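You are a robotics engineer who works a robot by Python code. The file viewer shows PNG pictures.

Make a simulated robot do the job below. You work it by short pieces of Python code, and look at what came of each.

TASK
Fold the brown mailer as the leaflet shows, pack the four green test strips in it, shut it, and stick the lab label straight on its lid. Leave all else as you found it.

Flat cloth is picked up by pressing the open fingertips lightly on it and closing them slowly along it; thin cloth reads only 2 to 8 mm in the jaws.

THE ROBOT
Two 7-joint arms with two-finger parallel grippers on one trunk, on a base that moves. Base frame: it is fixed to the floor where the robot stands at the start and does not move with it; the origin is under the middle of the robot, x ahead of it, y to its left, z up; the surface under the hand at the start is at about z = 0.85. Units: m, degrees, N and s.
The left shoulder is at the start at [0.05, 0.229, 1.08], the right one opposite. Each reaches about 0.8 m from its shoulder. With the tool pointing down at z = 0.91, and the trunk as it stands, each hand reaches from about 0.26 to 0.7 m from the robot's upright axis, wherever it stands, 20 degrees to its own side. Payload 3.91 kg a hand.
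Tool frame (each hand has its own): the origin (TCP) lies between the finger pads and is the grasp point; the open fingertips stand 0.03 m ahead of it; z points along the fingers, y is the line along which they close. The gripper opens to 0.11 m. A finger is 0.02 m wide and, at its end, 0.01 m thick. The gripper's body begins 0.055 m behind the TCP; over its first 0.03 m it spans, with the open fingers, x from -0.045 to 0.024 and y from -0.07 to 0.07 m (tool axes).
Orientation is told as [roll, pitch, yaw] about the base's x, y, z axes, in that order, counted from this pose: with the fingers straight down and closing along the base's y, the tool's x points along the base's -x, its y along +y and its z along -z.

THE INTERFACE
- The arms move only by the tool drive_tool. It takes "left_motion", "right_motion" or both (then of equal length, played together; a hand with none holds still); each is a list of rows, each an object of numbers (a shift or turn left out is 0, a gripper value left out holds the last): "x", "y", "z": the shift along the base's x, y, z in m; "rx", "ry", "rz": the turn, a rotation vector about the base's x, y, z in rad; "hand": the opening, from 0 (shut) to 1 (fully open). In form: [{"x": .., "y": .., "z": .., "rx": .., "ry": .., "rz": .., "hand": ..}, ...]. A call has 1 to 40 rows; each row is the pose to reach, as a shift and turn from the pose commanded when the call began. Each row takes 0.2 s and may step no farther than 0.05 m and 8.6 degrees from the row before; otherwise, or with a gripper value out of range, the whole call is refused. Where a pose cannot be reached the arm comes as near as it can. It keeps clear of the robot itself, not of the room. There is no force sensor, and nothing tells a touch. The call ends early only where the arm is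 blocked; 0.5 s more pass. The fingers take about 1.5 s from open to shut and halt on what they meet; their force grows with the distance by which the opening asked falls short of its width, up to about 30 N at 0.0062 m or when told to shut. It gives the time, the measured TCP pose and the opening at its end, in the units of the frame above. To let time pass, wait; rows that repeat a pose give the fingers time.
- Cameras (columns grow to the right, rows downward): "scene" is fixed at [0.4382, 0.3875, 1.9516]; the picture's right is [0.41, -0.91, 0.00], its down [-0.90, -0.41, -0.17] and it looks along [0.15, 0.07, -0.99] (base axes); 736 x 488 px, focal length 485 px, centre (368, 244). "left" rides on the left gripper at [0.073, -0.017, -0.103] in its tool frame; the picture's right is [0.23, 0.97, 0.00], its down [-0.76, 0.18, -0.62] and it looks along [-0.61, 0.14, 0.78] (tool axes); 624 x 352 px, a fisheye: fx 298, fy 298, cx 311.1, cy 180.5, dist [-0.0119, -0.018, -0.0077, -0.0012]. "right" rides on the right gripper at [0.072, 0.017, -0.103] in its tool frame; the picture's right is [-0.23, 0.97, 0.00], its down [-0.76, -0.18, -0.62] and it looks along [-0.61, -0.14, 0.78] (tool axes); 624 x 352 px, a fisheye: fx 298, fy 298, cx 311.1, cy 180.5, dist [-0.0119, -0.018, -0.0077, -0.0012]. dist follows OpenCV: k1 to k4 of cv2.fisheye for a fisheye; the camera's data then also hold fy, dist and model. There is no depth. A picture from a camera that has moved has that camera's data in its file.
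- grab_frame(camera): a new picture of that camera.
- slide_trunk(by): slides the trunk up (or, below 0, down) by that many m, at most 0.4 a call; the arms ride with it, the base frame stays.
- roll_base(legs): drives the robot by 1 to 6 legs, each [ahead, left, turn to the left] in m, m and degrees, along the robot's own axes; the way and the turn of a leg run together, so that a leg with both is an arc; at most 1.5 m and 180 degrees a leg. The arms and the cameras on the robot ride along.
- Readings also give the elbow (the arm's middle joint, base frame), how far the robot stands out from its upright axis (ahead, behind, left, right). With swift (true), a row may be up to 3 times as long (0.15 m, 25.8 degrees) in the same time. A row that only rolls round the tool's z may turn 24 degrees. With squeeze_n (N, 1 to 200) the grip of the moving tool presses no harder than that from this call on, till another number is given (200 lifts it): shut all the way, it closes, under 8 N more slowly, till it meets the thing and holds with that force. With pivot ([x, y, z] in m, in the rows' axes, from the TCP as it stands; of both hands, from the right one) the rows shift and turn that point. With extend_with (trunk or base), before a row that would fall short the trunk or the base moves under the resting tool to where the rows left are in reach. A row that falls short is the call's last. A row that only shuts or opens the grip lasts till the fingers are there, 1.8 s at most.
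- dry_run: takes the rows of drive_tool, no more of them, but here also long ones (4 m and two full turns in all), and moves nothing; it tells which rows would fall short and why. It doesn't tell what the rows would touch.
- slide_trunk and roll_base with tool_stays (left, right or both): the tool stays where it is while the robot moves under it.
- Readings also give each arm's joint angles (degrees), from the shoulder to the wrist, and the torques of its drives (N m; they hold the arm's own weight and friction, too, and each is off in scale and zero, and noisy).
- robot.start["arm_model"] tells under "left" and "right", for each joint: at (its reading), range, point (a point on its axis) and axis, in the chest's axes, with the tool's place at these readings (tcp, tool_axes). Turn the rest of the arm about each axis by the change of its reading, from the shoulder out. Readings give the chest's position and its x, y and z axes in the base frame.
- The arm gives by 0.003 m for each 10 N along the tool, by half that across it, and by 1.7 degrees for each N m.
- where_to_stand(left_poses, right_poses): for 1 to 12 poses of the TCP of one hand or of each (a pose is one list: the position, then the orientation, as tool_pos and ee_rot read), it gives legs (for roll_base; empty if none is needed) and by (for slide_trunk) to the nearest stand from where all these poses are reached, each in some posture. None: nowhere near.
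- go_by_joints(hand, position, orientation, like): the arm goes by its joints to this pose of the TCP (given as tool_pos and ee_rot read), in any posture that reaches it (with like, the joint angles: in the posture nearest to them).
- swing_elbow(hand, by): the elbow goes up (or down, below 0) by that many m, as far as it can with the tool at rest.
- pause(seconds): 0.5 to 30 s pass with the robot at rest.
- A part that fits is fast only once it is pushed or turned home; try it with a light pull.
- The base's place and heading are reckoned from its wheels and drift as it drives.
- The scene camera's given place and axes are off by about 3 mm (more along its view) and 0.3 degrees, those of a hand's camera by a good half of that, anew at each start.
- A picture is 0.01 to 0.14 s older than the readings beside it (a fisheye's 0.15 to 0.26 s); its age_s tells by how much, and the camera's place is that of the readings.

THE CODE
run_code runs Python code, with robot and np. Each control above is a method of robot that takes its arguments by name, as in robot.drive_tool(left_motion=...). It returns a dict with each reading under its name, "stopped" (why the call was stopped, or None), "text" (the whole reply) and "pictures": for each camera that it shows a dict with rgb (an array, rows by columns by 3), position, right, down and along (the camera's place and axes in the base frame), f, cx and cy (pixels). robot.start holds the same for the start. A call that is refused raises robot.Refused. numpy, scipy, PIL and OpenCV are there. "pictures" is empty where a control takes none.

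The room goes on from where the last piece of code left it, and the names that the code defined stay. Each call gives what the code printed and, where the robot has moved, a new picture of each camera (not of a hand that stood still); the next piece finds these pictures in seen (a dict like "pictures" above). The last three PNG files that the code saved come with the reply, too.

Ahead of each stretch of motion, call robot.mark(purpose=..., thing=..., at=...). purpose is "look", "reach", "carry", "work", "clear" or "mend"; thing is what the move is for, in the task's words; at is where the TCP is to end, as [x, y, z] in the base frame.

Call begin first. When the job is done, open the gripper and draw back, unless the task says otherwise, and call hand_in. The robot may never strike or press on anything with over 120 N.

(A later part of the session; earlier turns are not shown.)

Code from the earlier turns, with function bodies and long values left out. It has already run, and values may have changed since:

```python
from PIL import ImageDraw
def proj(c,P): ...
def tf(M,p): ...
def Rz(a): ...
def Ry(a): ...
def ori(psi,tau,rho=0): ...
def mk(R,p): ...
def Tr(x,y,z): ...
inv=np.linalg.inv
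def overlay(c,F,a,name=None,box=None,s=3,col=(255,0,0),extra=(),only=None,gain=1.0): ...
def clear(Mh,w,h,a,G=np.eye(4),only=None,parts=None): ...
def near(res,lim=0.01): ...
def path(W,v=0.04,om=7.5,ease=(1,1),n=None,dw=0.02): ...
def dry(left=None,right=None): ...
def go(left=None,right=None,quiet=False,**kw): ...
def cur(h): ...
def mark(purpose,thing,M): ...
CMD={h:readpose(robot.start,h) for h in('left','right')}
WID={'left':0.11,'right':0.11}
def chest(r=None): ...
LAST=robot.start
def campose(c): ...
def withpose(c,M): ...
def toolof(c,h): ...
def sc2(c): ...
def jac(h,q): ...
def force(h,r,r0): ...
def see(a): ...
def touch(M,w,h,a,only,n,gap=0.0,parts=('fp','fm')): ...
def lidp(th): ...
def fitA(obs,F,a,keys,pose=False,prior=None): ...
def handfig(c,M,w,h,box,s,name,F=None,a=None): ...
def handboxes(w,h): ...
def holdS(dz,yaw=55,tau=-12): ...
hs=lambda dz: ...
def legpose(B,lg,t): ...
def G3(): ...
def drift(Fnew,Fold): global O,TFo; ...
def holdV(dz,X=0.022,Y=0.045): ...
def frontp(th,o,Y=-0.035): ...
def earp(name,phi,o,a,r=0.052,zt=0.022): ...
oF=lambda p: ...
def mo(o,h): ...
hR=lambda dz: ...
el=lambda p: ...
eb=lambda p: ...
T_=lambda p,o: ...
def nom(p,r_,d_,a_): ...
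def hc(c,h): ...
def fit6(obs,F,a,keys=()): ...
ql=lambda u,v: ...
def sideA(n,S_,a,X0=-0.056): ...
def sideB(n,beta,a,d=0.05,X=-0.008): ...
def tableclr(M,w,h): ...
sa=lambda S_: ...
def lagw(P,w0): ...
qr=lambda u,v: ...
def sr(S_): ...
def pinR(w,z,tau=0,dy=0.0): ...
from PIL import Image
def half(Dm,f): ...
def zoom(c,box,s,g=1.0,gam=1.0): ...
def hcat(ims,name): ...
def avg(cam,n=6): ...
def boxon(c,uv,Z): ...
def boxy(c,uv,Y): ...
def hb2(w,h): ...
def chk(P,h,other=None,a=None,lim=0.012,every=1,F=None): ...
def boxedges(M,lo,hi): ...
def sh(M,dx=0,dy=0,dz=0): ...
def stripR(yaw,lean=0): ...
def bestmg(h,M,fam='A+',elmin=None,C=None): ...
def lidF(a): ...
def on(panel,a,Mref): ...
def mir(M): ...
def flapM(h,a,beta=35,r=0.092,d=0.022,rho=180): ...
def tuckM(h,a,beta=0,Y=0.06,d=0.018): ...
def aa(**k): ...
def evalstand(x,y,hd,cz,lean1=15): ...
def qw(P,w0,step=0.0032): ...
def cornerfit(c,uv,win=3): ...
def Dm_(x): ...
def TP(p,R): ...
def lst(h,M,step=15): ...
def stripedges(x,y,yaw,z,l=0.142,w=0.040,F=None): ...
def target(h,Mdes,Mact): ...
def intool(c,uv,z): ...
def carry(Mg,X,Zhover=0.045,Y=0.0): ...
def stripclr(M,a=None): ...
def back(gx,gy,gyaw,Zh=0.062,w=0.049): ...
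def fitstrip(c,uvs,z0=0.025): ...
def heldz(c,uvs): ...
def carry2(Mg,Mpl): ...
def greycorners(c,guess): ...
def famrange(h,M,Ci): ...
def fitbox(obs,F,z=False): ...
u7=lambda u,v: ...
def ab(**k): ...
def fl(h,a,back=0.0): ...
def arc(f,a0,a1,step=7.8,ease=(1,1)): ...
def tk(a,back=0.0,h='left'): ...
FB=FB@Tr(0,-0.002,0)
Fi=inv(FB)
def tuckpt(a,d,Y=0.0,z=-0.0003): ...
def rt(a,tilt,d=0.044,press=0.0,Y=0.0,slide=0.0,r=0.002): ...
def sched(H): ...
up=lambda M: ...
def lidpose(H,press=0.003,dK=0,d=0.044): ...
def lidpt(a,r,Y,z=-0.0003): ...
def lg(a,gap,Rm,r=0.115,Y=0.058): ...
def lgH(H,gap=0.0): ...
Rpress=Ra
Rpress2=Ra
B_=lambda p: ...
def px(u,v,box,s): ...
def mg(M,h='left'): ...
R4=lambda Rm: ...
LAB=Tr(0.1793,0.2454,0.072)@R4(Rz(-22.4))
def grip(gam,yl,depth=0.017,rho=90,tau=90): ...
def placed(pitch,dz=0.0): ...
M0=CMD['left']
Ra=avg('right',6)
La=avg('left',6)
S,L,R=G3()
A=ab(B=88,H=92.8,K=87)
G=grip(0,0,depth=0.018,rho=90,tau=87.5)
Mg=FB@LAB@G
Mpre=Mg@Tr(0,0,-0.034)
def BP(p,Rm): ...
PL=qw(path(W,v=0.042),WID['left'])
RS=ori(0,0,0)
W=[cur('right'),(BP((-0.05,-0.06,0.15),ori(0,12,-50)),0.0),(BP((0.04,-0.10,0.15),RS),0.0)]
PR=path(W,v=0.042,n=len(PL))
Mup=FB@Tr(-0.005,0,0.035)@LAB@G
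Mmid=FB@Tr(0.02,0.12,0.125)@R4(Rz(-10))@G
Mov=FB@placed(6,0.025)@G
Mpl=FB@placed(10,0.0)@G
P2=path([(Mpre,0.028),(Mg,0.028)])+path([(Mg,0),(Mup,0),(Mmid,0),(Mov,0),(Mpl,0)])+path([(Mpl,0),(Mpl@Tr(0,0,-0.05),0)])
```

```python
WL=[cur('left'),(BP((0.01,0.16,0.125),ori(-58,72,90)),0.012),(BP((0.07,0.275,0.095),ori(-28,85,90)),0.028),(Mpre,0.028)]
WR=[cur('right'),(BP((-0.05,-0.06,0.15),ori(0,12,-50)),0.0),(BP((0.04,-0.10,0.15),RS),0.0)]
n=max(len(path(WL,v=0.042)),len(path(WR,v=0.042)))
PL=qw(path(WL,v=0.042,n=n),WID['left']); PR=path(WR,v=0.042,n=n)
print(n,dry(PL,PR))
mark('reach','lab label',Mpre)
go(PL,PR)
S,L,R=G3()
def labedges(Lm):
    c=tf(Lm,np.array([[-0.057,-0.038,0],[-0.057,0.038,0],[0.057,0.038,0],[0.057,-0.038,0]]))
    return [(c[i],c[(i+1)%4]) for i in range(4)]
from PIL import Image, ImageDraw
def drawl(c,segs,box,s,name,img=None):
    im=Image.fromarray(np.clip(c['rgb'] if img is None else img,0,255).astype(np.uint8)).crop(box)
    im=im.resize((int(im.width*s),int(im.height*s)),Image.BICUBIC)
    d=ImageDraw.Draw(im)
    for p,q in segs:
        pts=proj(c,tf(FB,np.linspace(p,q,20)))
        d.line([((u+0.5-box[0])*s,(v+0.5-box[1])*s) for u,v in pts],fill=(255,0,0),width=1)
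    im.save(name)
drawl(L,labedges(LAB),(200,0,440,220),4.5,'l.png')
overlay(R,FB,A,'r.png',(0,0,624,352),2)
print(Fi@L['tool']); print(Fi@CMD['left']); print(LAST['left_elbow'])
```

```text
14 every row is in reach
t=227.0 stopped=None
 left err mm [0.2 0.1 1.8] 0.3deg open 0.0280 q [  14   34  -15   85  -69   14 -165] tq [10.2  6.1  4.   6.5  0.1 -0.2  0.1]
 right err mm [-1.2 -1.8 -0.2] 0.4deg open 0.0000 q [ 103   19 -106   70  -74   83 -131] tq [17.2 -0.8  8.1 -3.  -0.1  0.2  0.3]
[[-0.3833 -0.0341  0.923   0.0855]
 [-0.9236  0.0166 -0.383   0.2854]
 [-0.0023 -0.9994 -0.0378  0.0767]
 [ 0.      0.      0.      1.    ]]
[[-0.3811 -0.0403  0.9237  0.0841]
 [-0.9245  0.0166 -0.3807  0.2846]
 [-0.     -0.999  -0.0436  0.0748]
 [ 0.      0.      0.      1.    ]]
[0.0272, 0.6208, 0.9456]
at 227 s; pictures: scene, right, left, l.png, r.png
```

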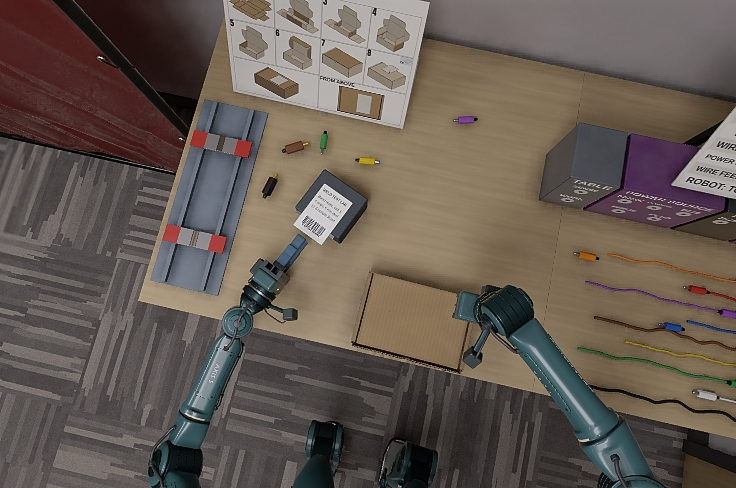

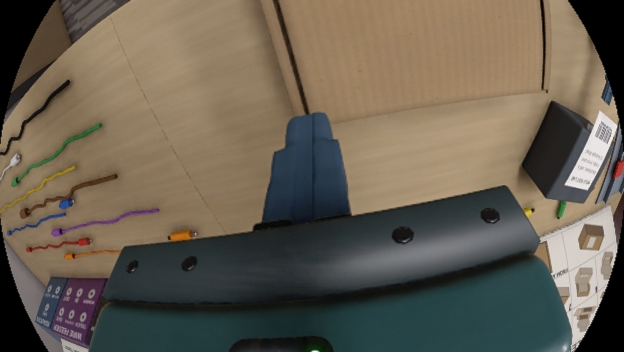

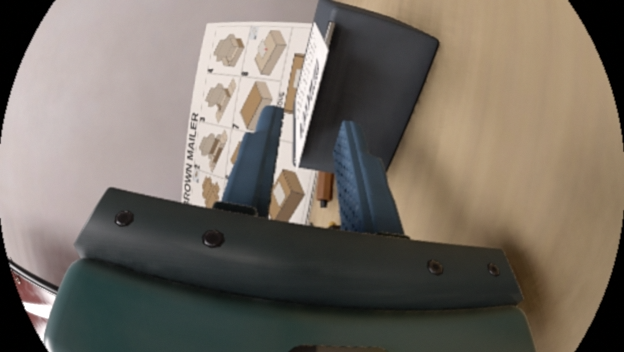

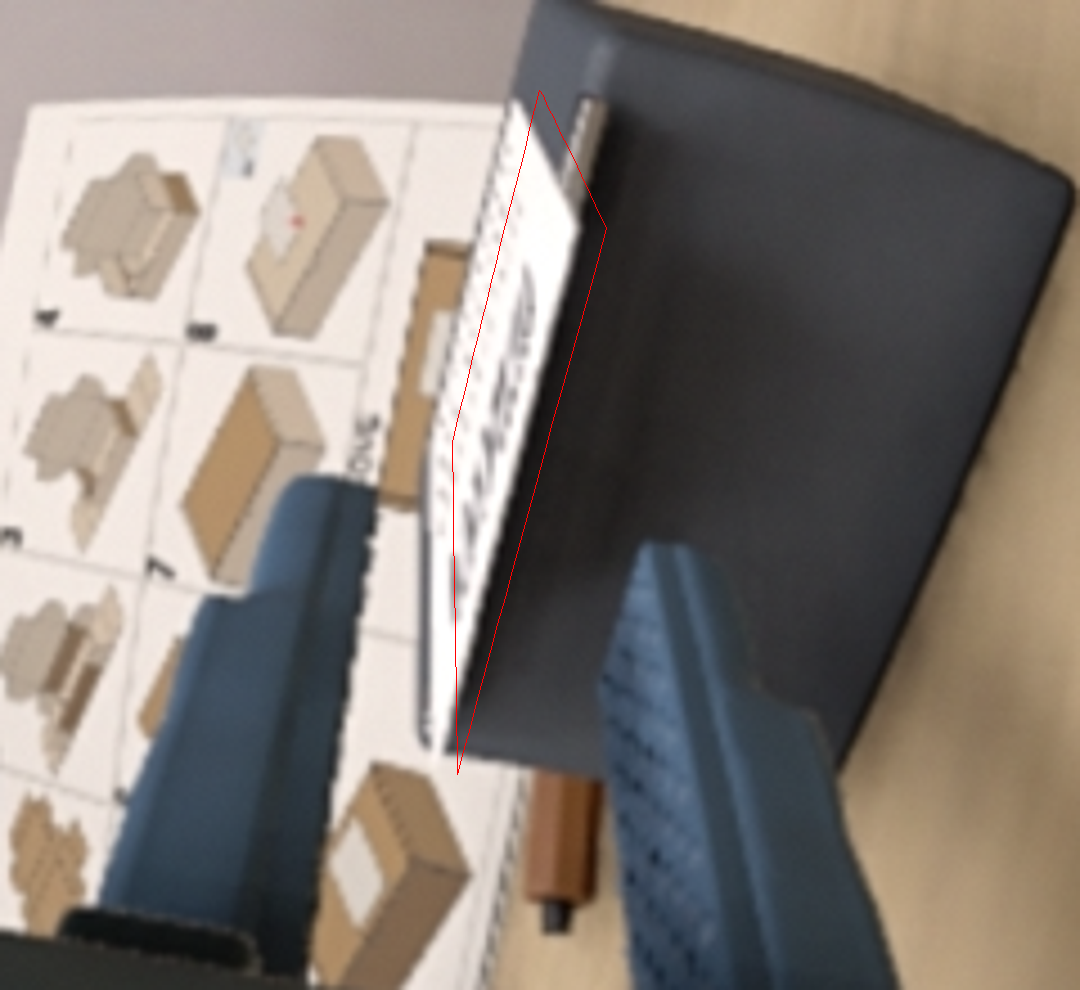

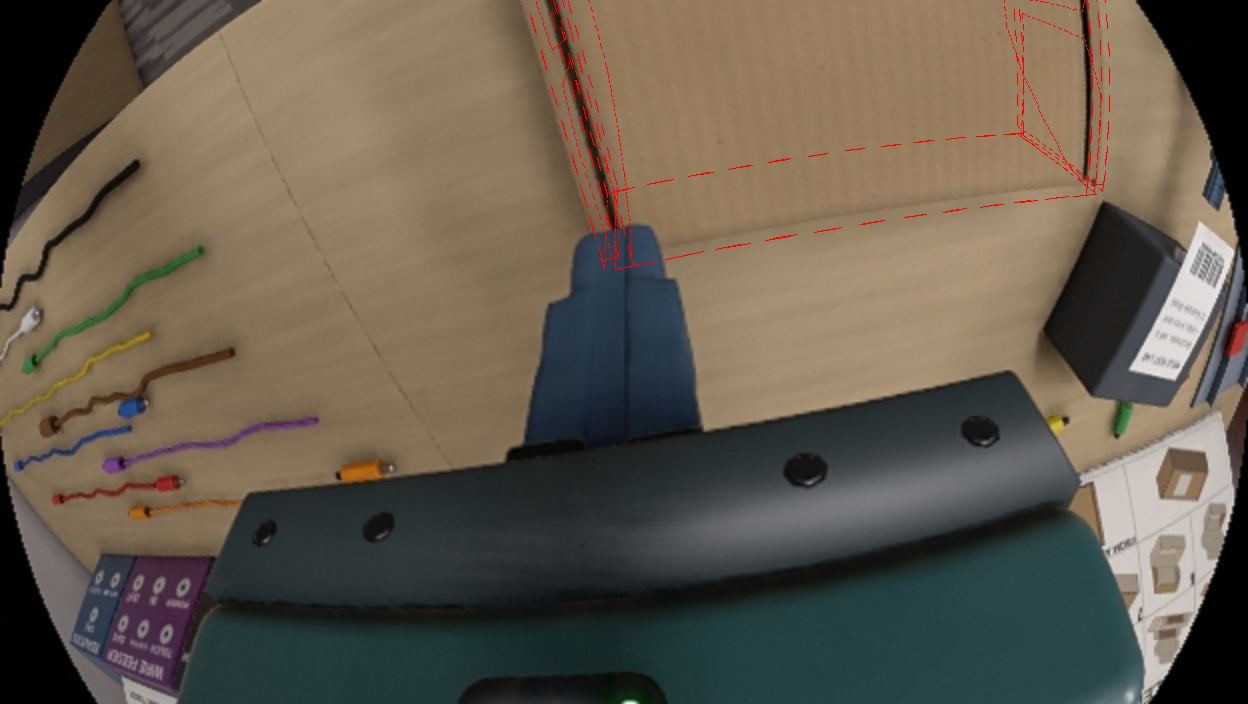

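```python
from scipy.optimize import least_squares
from scipy.spatial.transform import Rotation as Rot
La=avg('left',6); Sa=avg('scene',8)
lb=(200,0)
oBR,oFR,oFL=px(514,98,lb,4.5),px(579,228,lb,4.5),px(439,757,lb,4.5)
cor={'FR':(-0.057,-0.038,0),'FL':(-0.057,0.038,0),'BL':(0.057,0.038,0),'BR':(0.057,-0.038,0)}
def labpose(x): return LAB@Tr(*x[:3])@R4(Rz(x[3]))@R4(Ry(x[4]))
def res(x):
    Lm=FB@labpose(x)
    r=[proj(L,tf(Lm,np.array([cor[k]])))[0]-np.array(o) for k,o in (('BR',oBR),('FR',oFR),('FL',oFL))]
    return np.r_[np.concatenate(r),x[0]/0.004,x[1]/0.004,x[3]/0.5,x[4]/2]
f=least_squares(res,np.zeros(5)); print(f.x,res(f.x))
LABf=labpose(f.x)
print(tf(inv(L['tool'])@FB@LABf,np.array(list(cor.values()))))
# check camera mount against the finger tips
for y in(-0.014,0.014):
    print(y,(proj(L,tf(L['tool'],np.array([[0.01,y,0.03],[-0.01,y,0.03],[0.01,y,-0.02]])))+0.5-np.array(lb))*4.5)
hcat([zoom(Sa,(260,170,380,290),8)],'z.png')
drawl(S,labedges(LAB),(260,170,380,290),8,'s.png',Sa)
print(boxon(S,px(0,0,(0,0),1),0))
print((proj(S,tf(L['tool'],np.array([[0.01,-0.024,0.03],[-0.01,-0.024,0.03]])))+0.5-np.array([260,170]))*8)
```

```text
[ 0.0057  0.0023  0.003   0.3279 -0.8582] [ 0.2666 -0.8091 -0.1792  0.0463  0.0573  0.5005  1.4287  0.5738  0.6558 -0.4291]
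[[ 0.0371  0.0006  0.0511]
 [-0.0389  0.0008  0.0505]
 [-0.0398 -0.0052  0.1643]
 [ 0.0362 -0.0054  0.1649]]
-0.014 [[389.597  485.179 ]
 [356.6323 641.8673]
 [342.2978 766.16  ]]
0.014 [[644.3041 539.4463]
 [595.2295 689.0194]
 [700.3004 833.1006]]
[ 0.5443  1.1837 -0.    ]
[[357.8791 565.2565]
 [297.1516 521.3805]]
at 227 s; pictures: z.png, s.png
```

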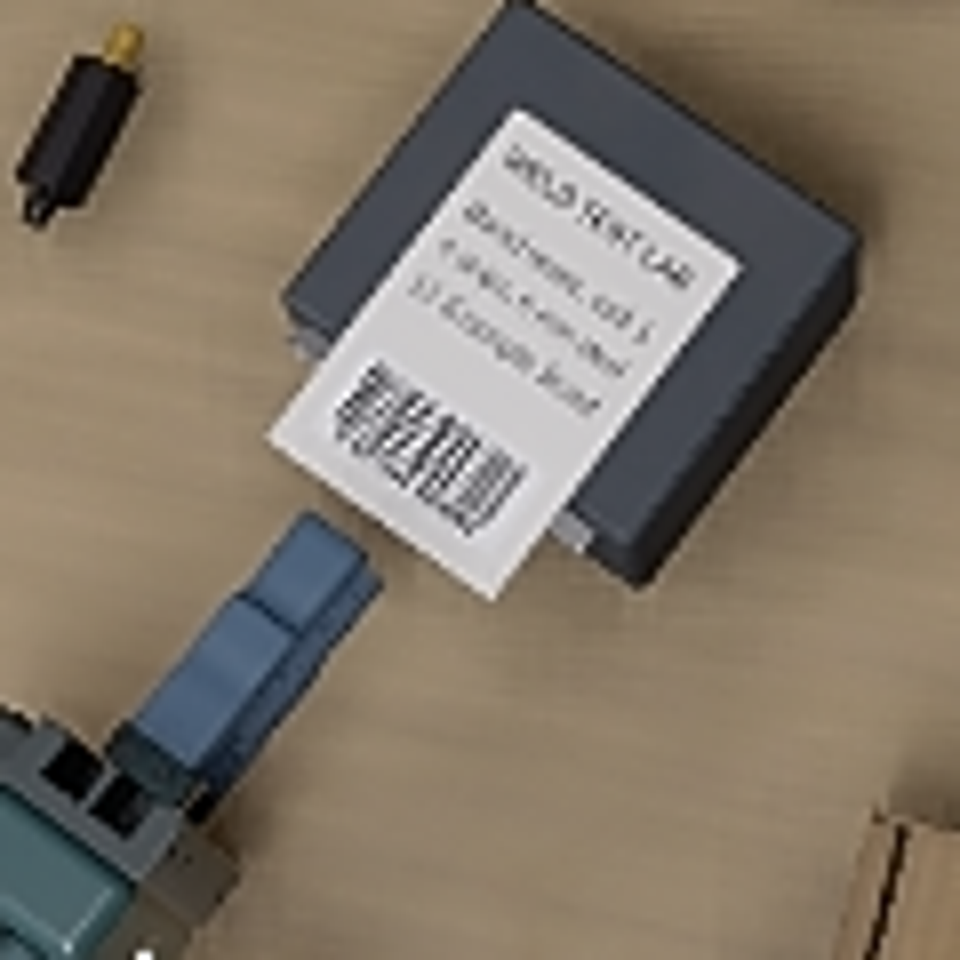

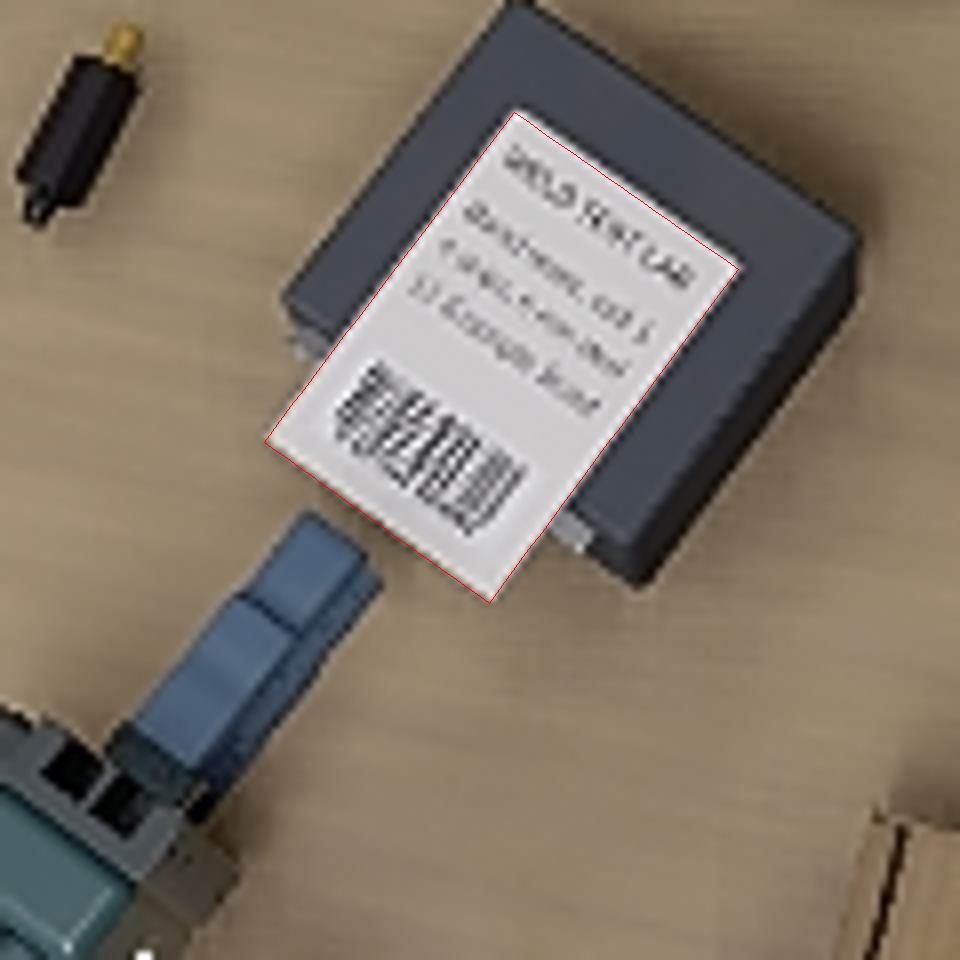

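```python
u=(LAB[:3,0])
M0=CMD['left']
PL=[(sh(M0,*(u*0.010)),0.024),(sh(M0,*(u*0.023)),0.018),(sh(M0,*(u*0.030)),0.014),(sh(M0,*(u*0.030)),0.0)]
print(dry(PL,None))
mark('reach','lab label',PL[-1][0])
go(PL,None)
r_g=LAST
S,L,R=G3()
La=avg('left',4); Sa=avg('scene',6)
hcat([zoom(La,(200,0,440,220),4.5)],'l.png')
drawl(S,labedges(LAB),(260,170,380,290),8,'s.png',Sa)
print(Fi@L['tool']); print(Fi@CMD['left'])
```

```text
every row is in reach
t=228.5 stopped=None
 left err mm [ 0.3 -1.2  2.3] 0.3deg open 0.0002 q [  20   31  -17   79  -72   15 -164] tq [10.6  4.4  3.6  5.5  0.1  0.   0.1]
 right err mm [-1.  -2.3  0.3] 0.4deg open 0.0000 q [ 103   19 -106   70  -74   83 -131] tq [16.8 -1.5  8.  -2.4 -0.   0.1  0.4]
[[-0.3824 -0.0341  0.9233  0.1132]
 [-0.924   0.0174 -0.3821  0.2737]
 [-0.003  -0.9993 -0.0381  0.0791]
 [ 0.      0.      0.      1.    ]]
[[-0.3811 -0.0403  0.9237  0.1119]
 [-0.9245  0.0166 -0.3807  0.2732]
 [-0.     -0.999  -0.0436  0.0748]
 [ 0.      0.      0.      1.    ]]
at 229 s; pictures: scene, left, l.png, s.png
```

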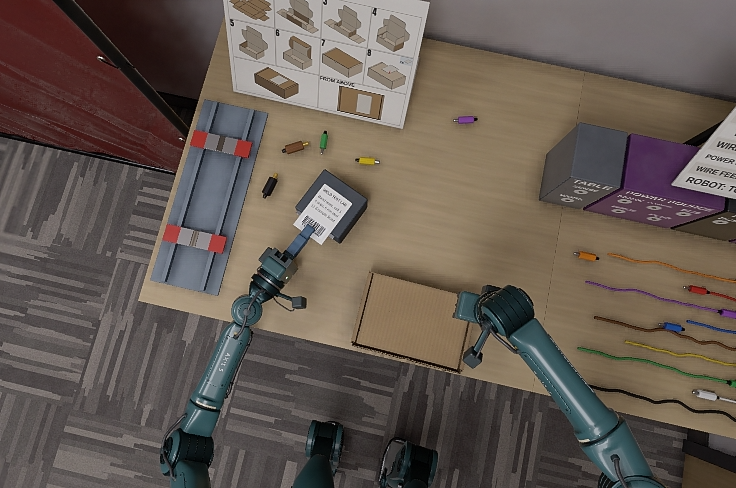

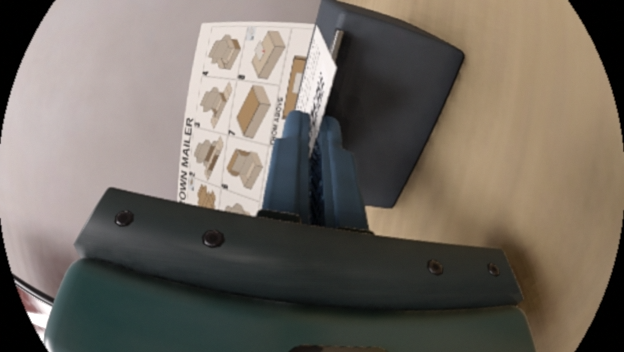

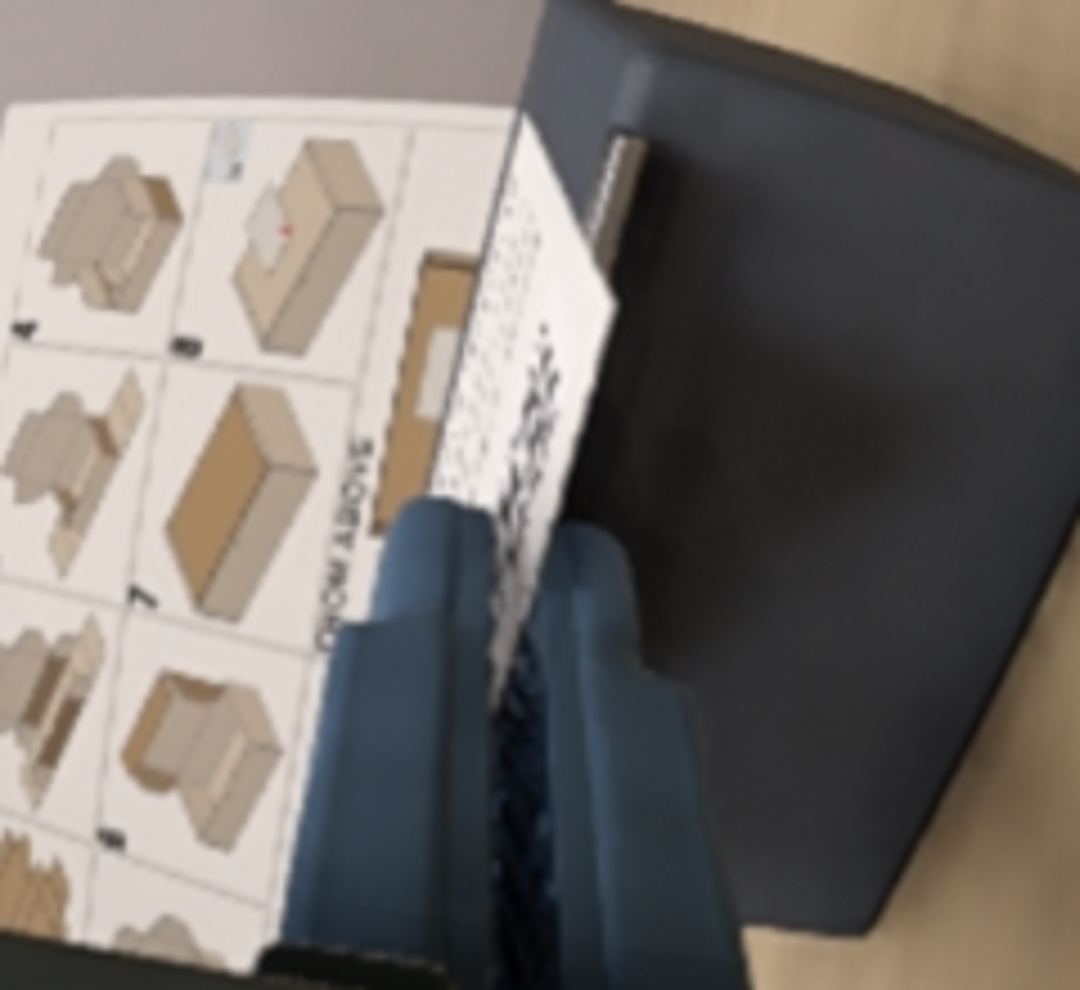

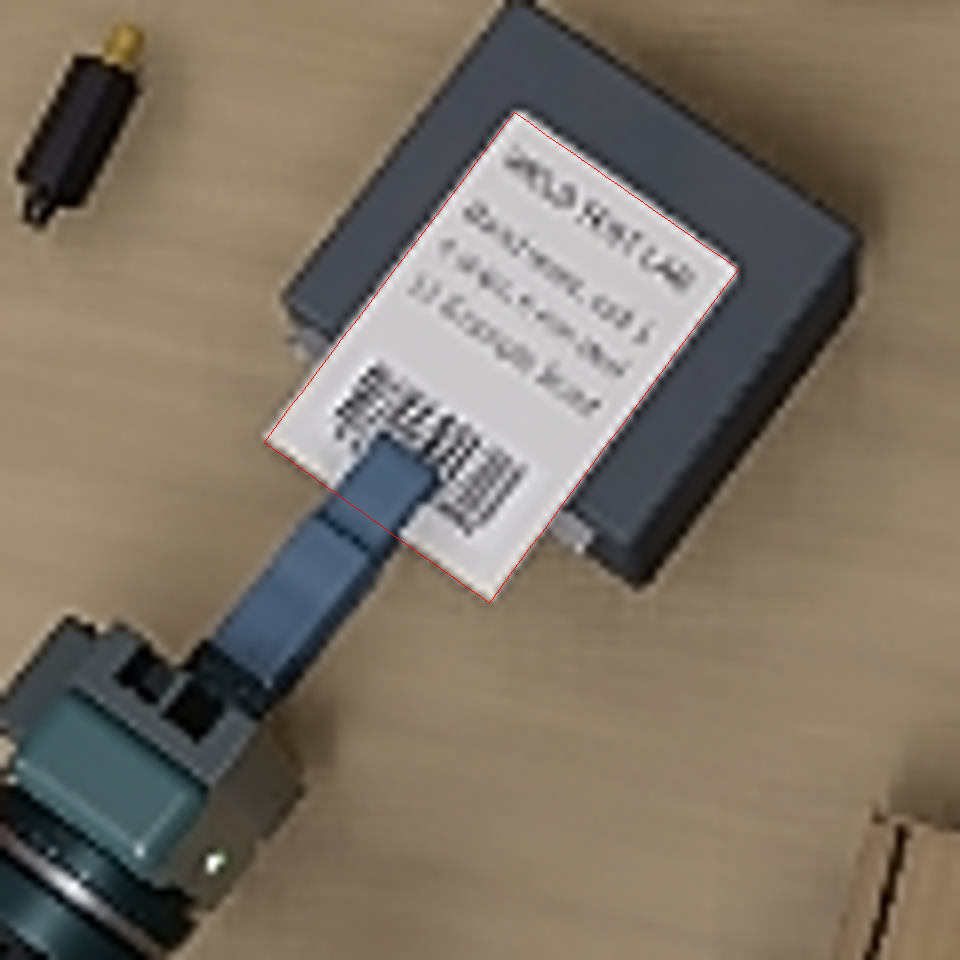

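```python
M0=CMD['left']; Mgrip=M0; Lgrip=L
PL=[(sh(M0,*(np.array([0,0,dz])-u*b)),0.0) for dz,b in((0.004,0),(0.012,0.0),(0.022,0.002),(0.028,0.005))]
print(dry(PL,None))
mark('carry','lab label',PL[-1][0])
go(PL,None)
S,L,R=G3()
La=avg('left',4); Sa=avg('scene',6)
hcat([zoom(La,(200,0,440,220),4.5)],'l.png')
drawl(S,labedges(LAB),(260,170,380,290),8,'s.png',Sa)
hcat([zoom(avg('right',4),(500,80,624,230),6)],'r.png')
print(Fi@L['tool']); print(Fi@CMD['left']); print(force('left',LAST,r_g))
```

```text
every row is in reach
t=229.8 stopped=None
 left err mm [-2.  -0.6  0.5] 0.3deg open 0.0002 q [  22   39  -25   84  -75    9 -151] tq [11.4  5.8  4.7  5.9  0.1 -0.4  0.1]
 right err mm [-0.8 -2.3  0.1] 0.4deg open 0.0000 q [ 103   19 -106   70  -74   83 -131] tq [17.  -1.5  8.1 -2.5 -0.1  0.1  0.4]
[[-0.3833 -0.039   0.9228  0.1075]
 [-0.9235  0.0181 -0.3829  0.2754]
 [-0.0017 -0.9992 -0.0429  0.1042]
 [ 0.      0.      0.      1.    ]]
[[-0.3811 -0.0403  0.9237  0.1072]
 [-0.9245  0.0166 -0.3807  0.2751]
 [-0.     -0.999  -0.0436  0.1028]
 [ 0.      0.      0.      1.    ]]
[-3.9387  1.7741  2.5102]
at 230 s; pictures: scene, left, l.png, s.png, r.png
```

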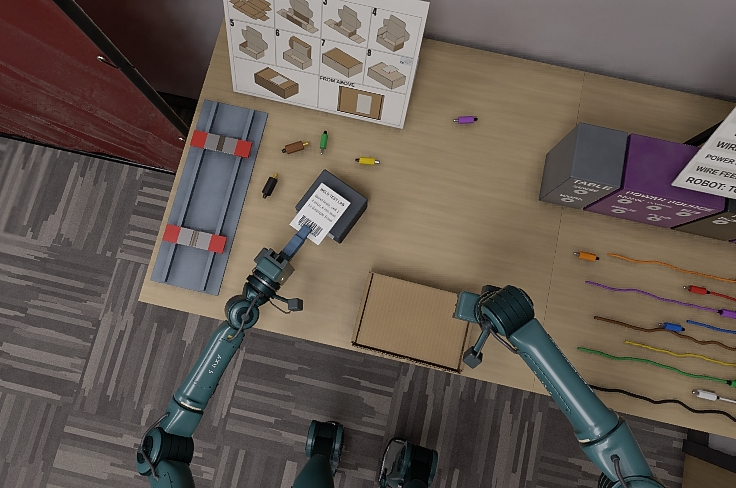

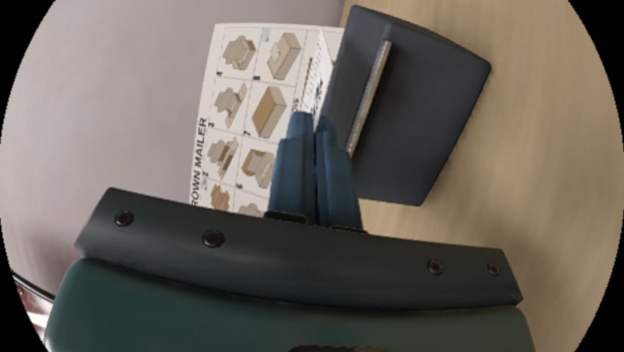

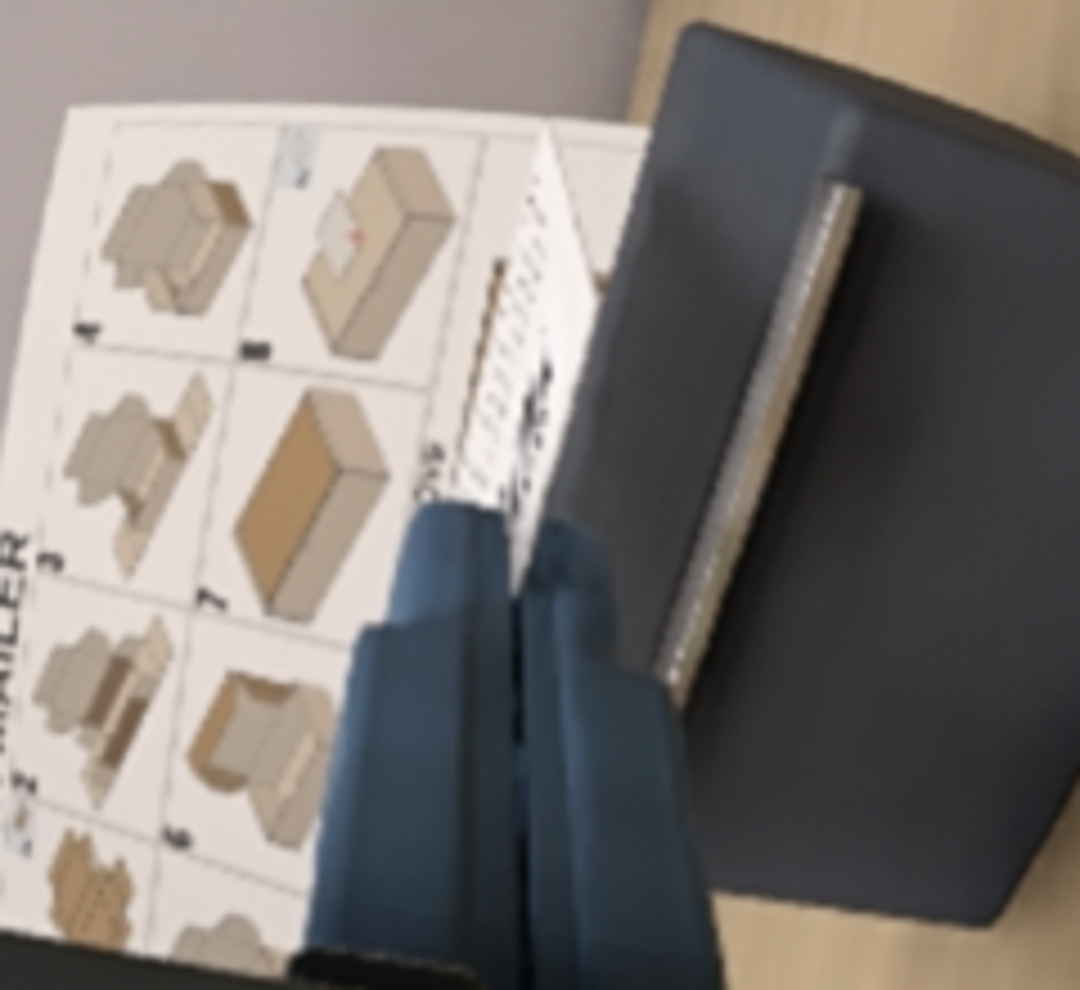

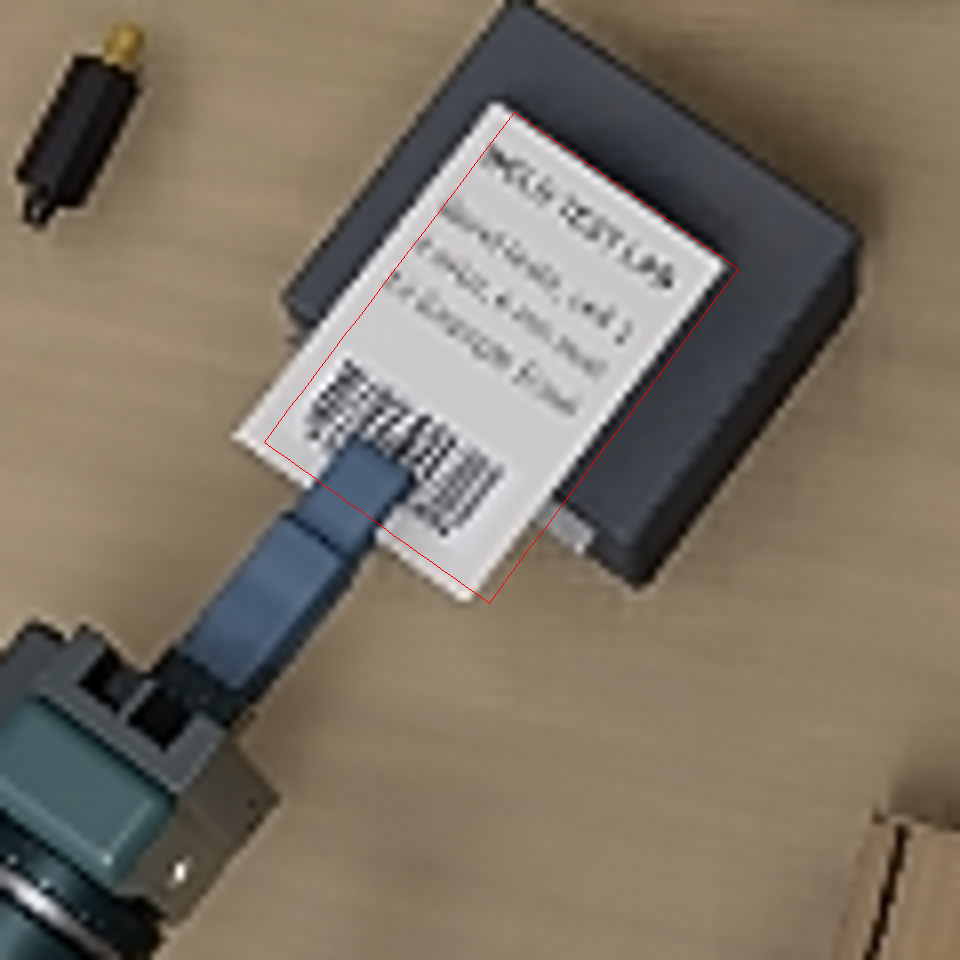

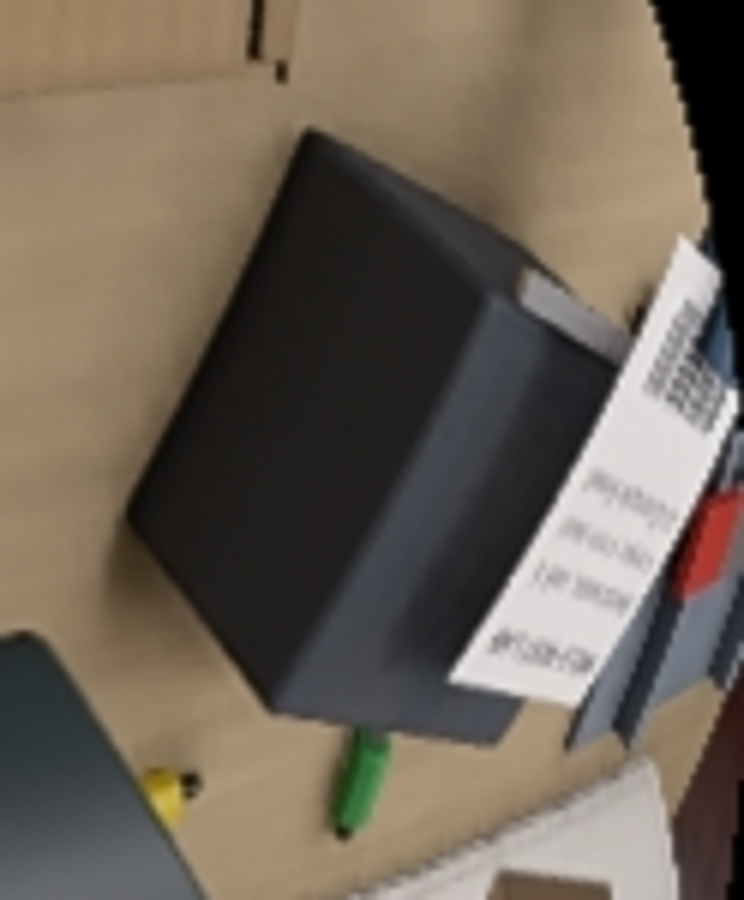

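```python
def fitlab(cam,uv,Lm0,keys=('BL','BR','FR','FL')):
    """planar fit (x,y,yaw) of the label about the pose Lm0 (box frame)"""
    def lp(x): return Tr(x[0],x[1],0)@Tr(*Lm0[:3,3])@R4(Rz(x[2]))@R4(Lm0[:3,:3])
    def res(x): return np.concatenate([proj(cam,tf(FB@lp(x),np.array([cor[k]])))[0]-np.array(o) for k,o in zip(keys,uv)])
    f=least_squares(res,np.zeros(3)); print('fit',f.x,np.round(res(f.x),2))
    return lp(f.x)
sb=(260,170)
Mc=Fi@CMD['left']
L0=Mc@inv(G)  # nominal label pose
L0=Tr(0,0,0)@L0
GL0=np.array([[0,-1,0,0],[0,0,-1,0],[1,0,0,0.03-0.018+0.057],[0,0,0,1.0]])  # label in the tool frame, flat between the pads
L0=Mc@GL0; print(L0)
Lf=fitlab(S,[px(497,100,sb,8),px(728,265,sb,8),px(467,603,sb,8),px(231,436,sb,8)],L0)
GL=inv(Mc)@Lf; print(GL)
drawl(L,labedges(Fi@L['tool']@GL),(200,0,440,220),4.5,'l.png',La)
def Lplace(pitch,dz,GLx=None,X=0.0,Y=-0.019):
    g=GL if GLx is None else GLx
    return FB@Tr(X+0.057,Y,0.0755+dz)@R4(Ry(pitch))@Tr(-0.057,0,0)@inv(g)
Mmid=FB@Tr(0.065,0.13,0.118)@R4(Rz(-11))@R4(Ry(4))@inv(GL)
Mov=Lplace(7.5,0.012)
PL=path([cur('left'),(Mmid,0.0),(Lplace(7,0.028,Y=0.0),0.0),(Mov,0.0)],v=0.04)
print(len(PL),dry(PL,None))
chk(PL,'left',other=[cur('right')]*len(PL),a=A,lim=0.03)
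for M,w in PL: print(tf(Fi@M@GL,np.array([cor['BR'],cor['BL']])).ravel())
```

```text
[[ 0.9237  0.3811  0.0403  0.171 ]
 [-0.3807  0.9245 -0.0166  0.2488]
 [-0.0436  0.      0.999   0.0998]
 [ 0.      0.      0.      1.    ]]
fit [ 0.003  -0.0019 -0.3468] [ 0.01  0.34 -0.37 -0.06 -0.16 -0.1   0.52 -0.16]
[[ 0.006  -1.      0.0003  0.0006]
 [ 0.     -0.0003 -1.     -0.0002]
 [ 1.      0.006  -0.      0.0725]
 [ 0.      0.      0.      1.    ]]
11 every row is in reach
 0 tip [0.122 0.252 0.105] w 0.000 {} mg 55 hh (0.2608, 'cam/body')
 1 tip [0.096 0.228 0.111] w 0.000 {} mg 41 hh (0.2362, 'cam/body')
 2 tip [0.072 0.203 0.116] w 0.000 {} mg 31 hh (0.2139, 'cam/body')
 3 tip [0.049 0.176 0.119] w 0.000 {} mg 25 hh (0.1946, 'cam/body')
 4 tip [0.029 0.147 0.121] w 0.000 {'body/outL': 22.1, 'body/topL': 22.1, 'body/eFL': 26.2, 'body/inL': 28.6, 'body/front': 29.1} mg 21 hh (0.1741, 'cam/cam')
 5 tip [0.011 0.117 0.121] w 0.000 {'body/front': -1.8, 'body/eFL': -1.6, 'body/outL': 0.3, 'body/topL': 4.3, 'body/inL': 5.3, 'body/lid': 8.9, 'body/tuck': 10.1, 'body/dL': 14.2} mg 22 hh (0.1523, 'cam/cam')
 6 tip [-0.007  0.086  0.12 ] w 0.000 {'body/front': 12.2, 'body/eFL': 12.4, 'body/outL': 14.6, 'body/topL': 18.6, 'body/inL': 19.2, 'body/lid': 22.7, 'body/tuck': 23.2, 'body/dL': 27.9} mg 24 hh (0.1372, 'cam/cam')
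 7 tip [-0.023  0.055  0.119] w 0.000 {'body/front': 29.8} mg 25 hh (0.1317, 'cam/cam')
 8 tip [-0.036  0.022  0.117] w 0.000 {} mg 27 hh (0.1167, 'body/cam')
 9 tip [-0.042 -0.007  0.112] w 0.000 {'rp/front': 26.2, 'rp/lid': 26.4, 'rp/tuck': 26.8, 'fp/lid': 27.8} mg 31 hh (0.1058, 'fm/fp')
10 tip [-0.042 -0.019  0.1  ] w 0.000 {'rp/lid': 14.9, 'rp/front': 15.0, 'rp/tuck': 15.5, 'fp/lid': 16.2, 'fp/tuck': 20.3, 'fp/front': 23.2, 'fm/lid': 26.1, 'rm/lid': 29.3, 'rm/front': 29.5} mg 33 hh (0.1014, 'fm/fp')
[0.2    0.1801 0.1004 0.228  0.2508 0.1004]
[0.1773 0.1596 0.106  0.2023 0.2314 0.106 ]
[0.1558 0.1378 0.1105 0.1777 0.2106 0.1105]
[0.136  0.1144 0.1134 0.1547 0.1881 0.1134]
[0.1182 0.0894 0.1142 0.1337 0.1638 0.1143]
[0.1026 0.0635 0.113  0.1146 0.1385 0.113 ]
[0.0878 0.0378 0.1112 0.0958 0.1133 0.1111]
[0.0741 0.0112 0.1088 0.0782 0.0871 0.1087]
[ 0.0623 -0.0176  0.1058  0.0634  0.0584  0.1058]
[ 0.0564 -0.0451  0.0997  0.0563  0.0309  0.0997]
[ 0.057  -0.057   0.0875  0.057   0.019   0.0875]
at 230 s; pictures: scene, l.png
```

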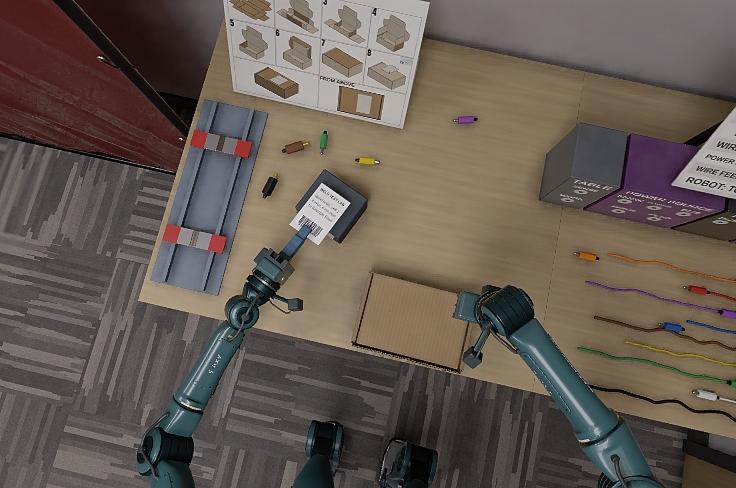

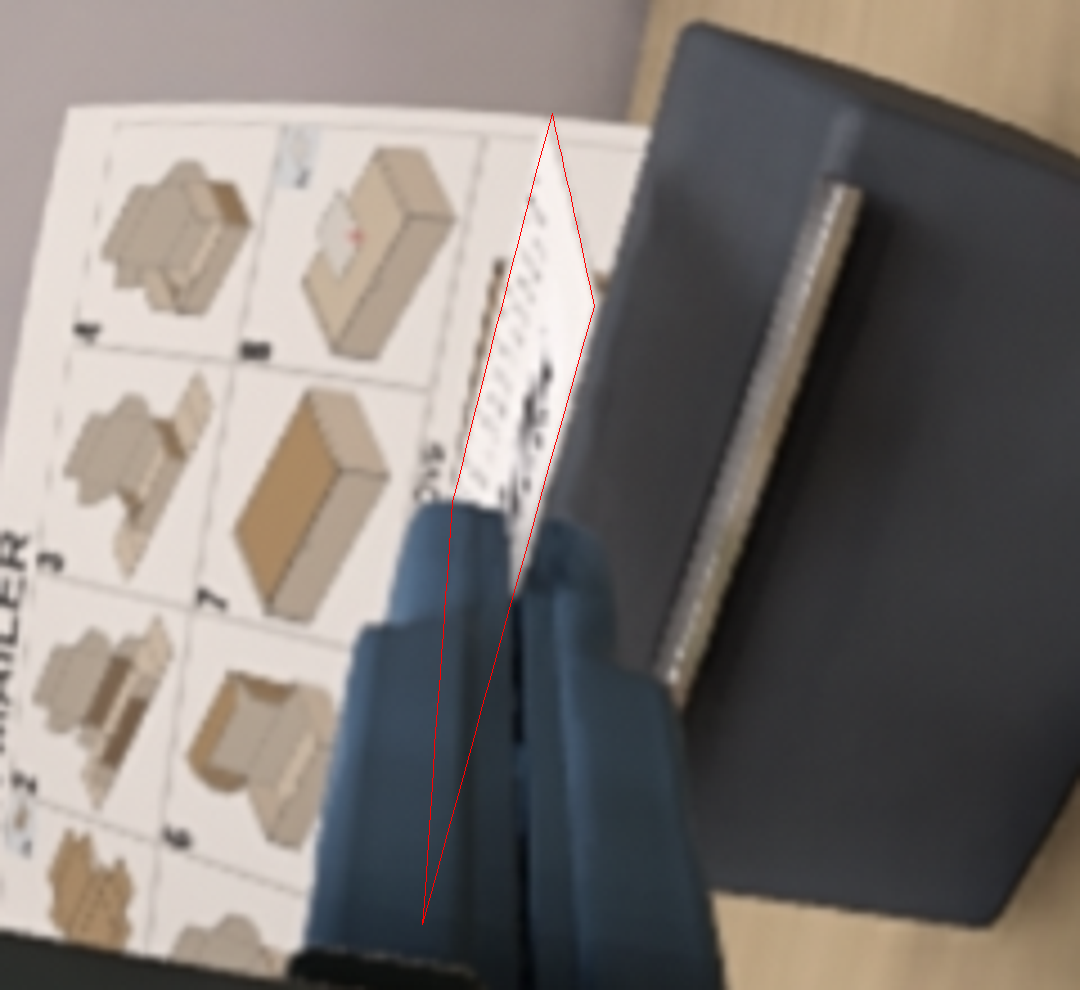

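```python
Mmid=FB@Tr(0.045,0.145,0.132)@R4(Rz(-11))@R4(Ry(5))@inv(GL)
Mov=Lplace(7.5,0.013)
PL=path([cur('left'),(Mmid,0.0),(Lplace(7.5,0.034,Y=0.005),0.0),(Mov,0.0)],v=0.04)
d=dry(PL,None); print(len(PL),d)
chk(PL,'left',other=[cur('right')]*len(PL),a=A,lim=0.03)
mn=min(min(v for v in (near(clear(Fi@M,0,'left',A),0.2) if near.__code__.co_argcount>1 else near(clear(Fi@M,0,'left',A))).values()) for M,w in PL[:-1])
print(mn)
if 'every row' in d and mn>20:
    mark('carry','lab label',Mov)
    go(PL,None)
    S,L,R=G3()
    La=avg('left',4); Sa=avg('scene',8); Ra=avg('right',4)
    Ln=Fi@L['tool']@GL
    be=boxedges(A) if False else []
    drawl(S,labedges(Tr(0,-0.019,0.0755)),(340,250,500,390),7,'s.png',Sa)
    drawl(R,labedges(Ln)+labedges(Tr(0,-0.019,0.0755)),(260,0,600,160),4,'r.png',Ra)
    drawl(L,labedges(Ln),(200,0,480,220),4,'l.png',La)
    print(Ln)
```

```text
11 every row is in reach
 0 tip [0.119 0.256 0.107] w 0.000 {} mg 54 hh (0.2639, 'cam/body')
 1 tip [0.087 0.238 0.117] w 0.000 {} mg 41 hh (0.2458, 'cam/body')
 2 tip [0.057 0.218 0.126] w 0.000 {} mg 31 hh (0.2296, 'cam/body')
 3 tip [0.029 0.193 0.132] w 0.000 {} mg 24 hh (0.212, 'cam/cam')
 4 tip [0.008 0.163 0.135] w 0.000 {} mg 19 hh (0.1841, 'cam/cam')
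 5 tip [-0.006  0.129  0.135] w 0.000 {'body/front': 20.3, 'body/eFL': 21.0, 'body/outL': 21.7, 'body/topL': 25.5, 'body/inL': 26.5} mg 18 hh (0.1562, 'cam/cam')
 6 tip [-0.018  0.094  0.133] w 0.000 {'body/front': 27.5, 'body/eFL': 28.0, 'body/outL': 29.5} mg 19 hh (0.1347, 'cam/cam')
 7 tip [-0.029  0.058  0.13 ] w 0.000 {} mg 22 hh (0.1249, 'cam/cam')
 8 tip [-0.038  0.022  0.125] w 0.000 {} mg 26 hh (0.1103, 'body/cam')
 9 tip [-0.042 -0.007  0.114] w 0.000 {'rp/front': 28.6, 'rp/lid': 28.8, 'rp/tuck': 29.2} mg 31 hh (0.1051, 'fm/fp')
10 tip [-0.042 -0.019  0.101] w 0.000 {'rp/lid': 15.9, 'rp/front': 16.0, 'rp/tuck': 16.5, 'fp/lid': 17.2, 'fp/tuck': 21.2, 'fp/front': 24.0, 'fm/lid': 27.1} mg 33 hh (0.101, 'fm/fp')
20.3
t=232.7 stopped=None
 left err mm [-0.2  0.5 -0.6] 0.2deg open 0.0002 q [  60   12 -104  110  -26 -102 -170] tq [12.4 -1.2  5.4  4.1 -0.9  0.   0. ]
 right err mm [-0.8 -1.9 -0. ] 0.4deg open 0.0000 q [ 103   19 -106   70  -74   83 -131] tq [17.  -1.3  8.2 -2.5 -0.   0.1  0.4]
[[ 0.9913  0.004   0.1318  0.0017]
 [-0.0038  1.     -0.0011 -0.018 ]
 [-0.1318  0.0006  0.9913  0.097 ]
 [ 0.      0.      0.      1.    ]]
at 233 s; pictures: scene, left, s.png, r.png, l.png
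```

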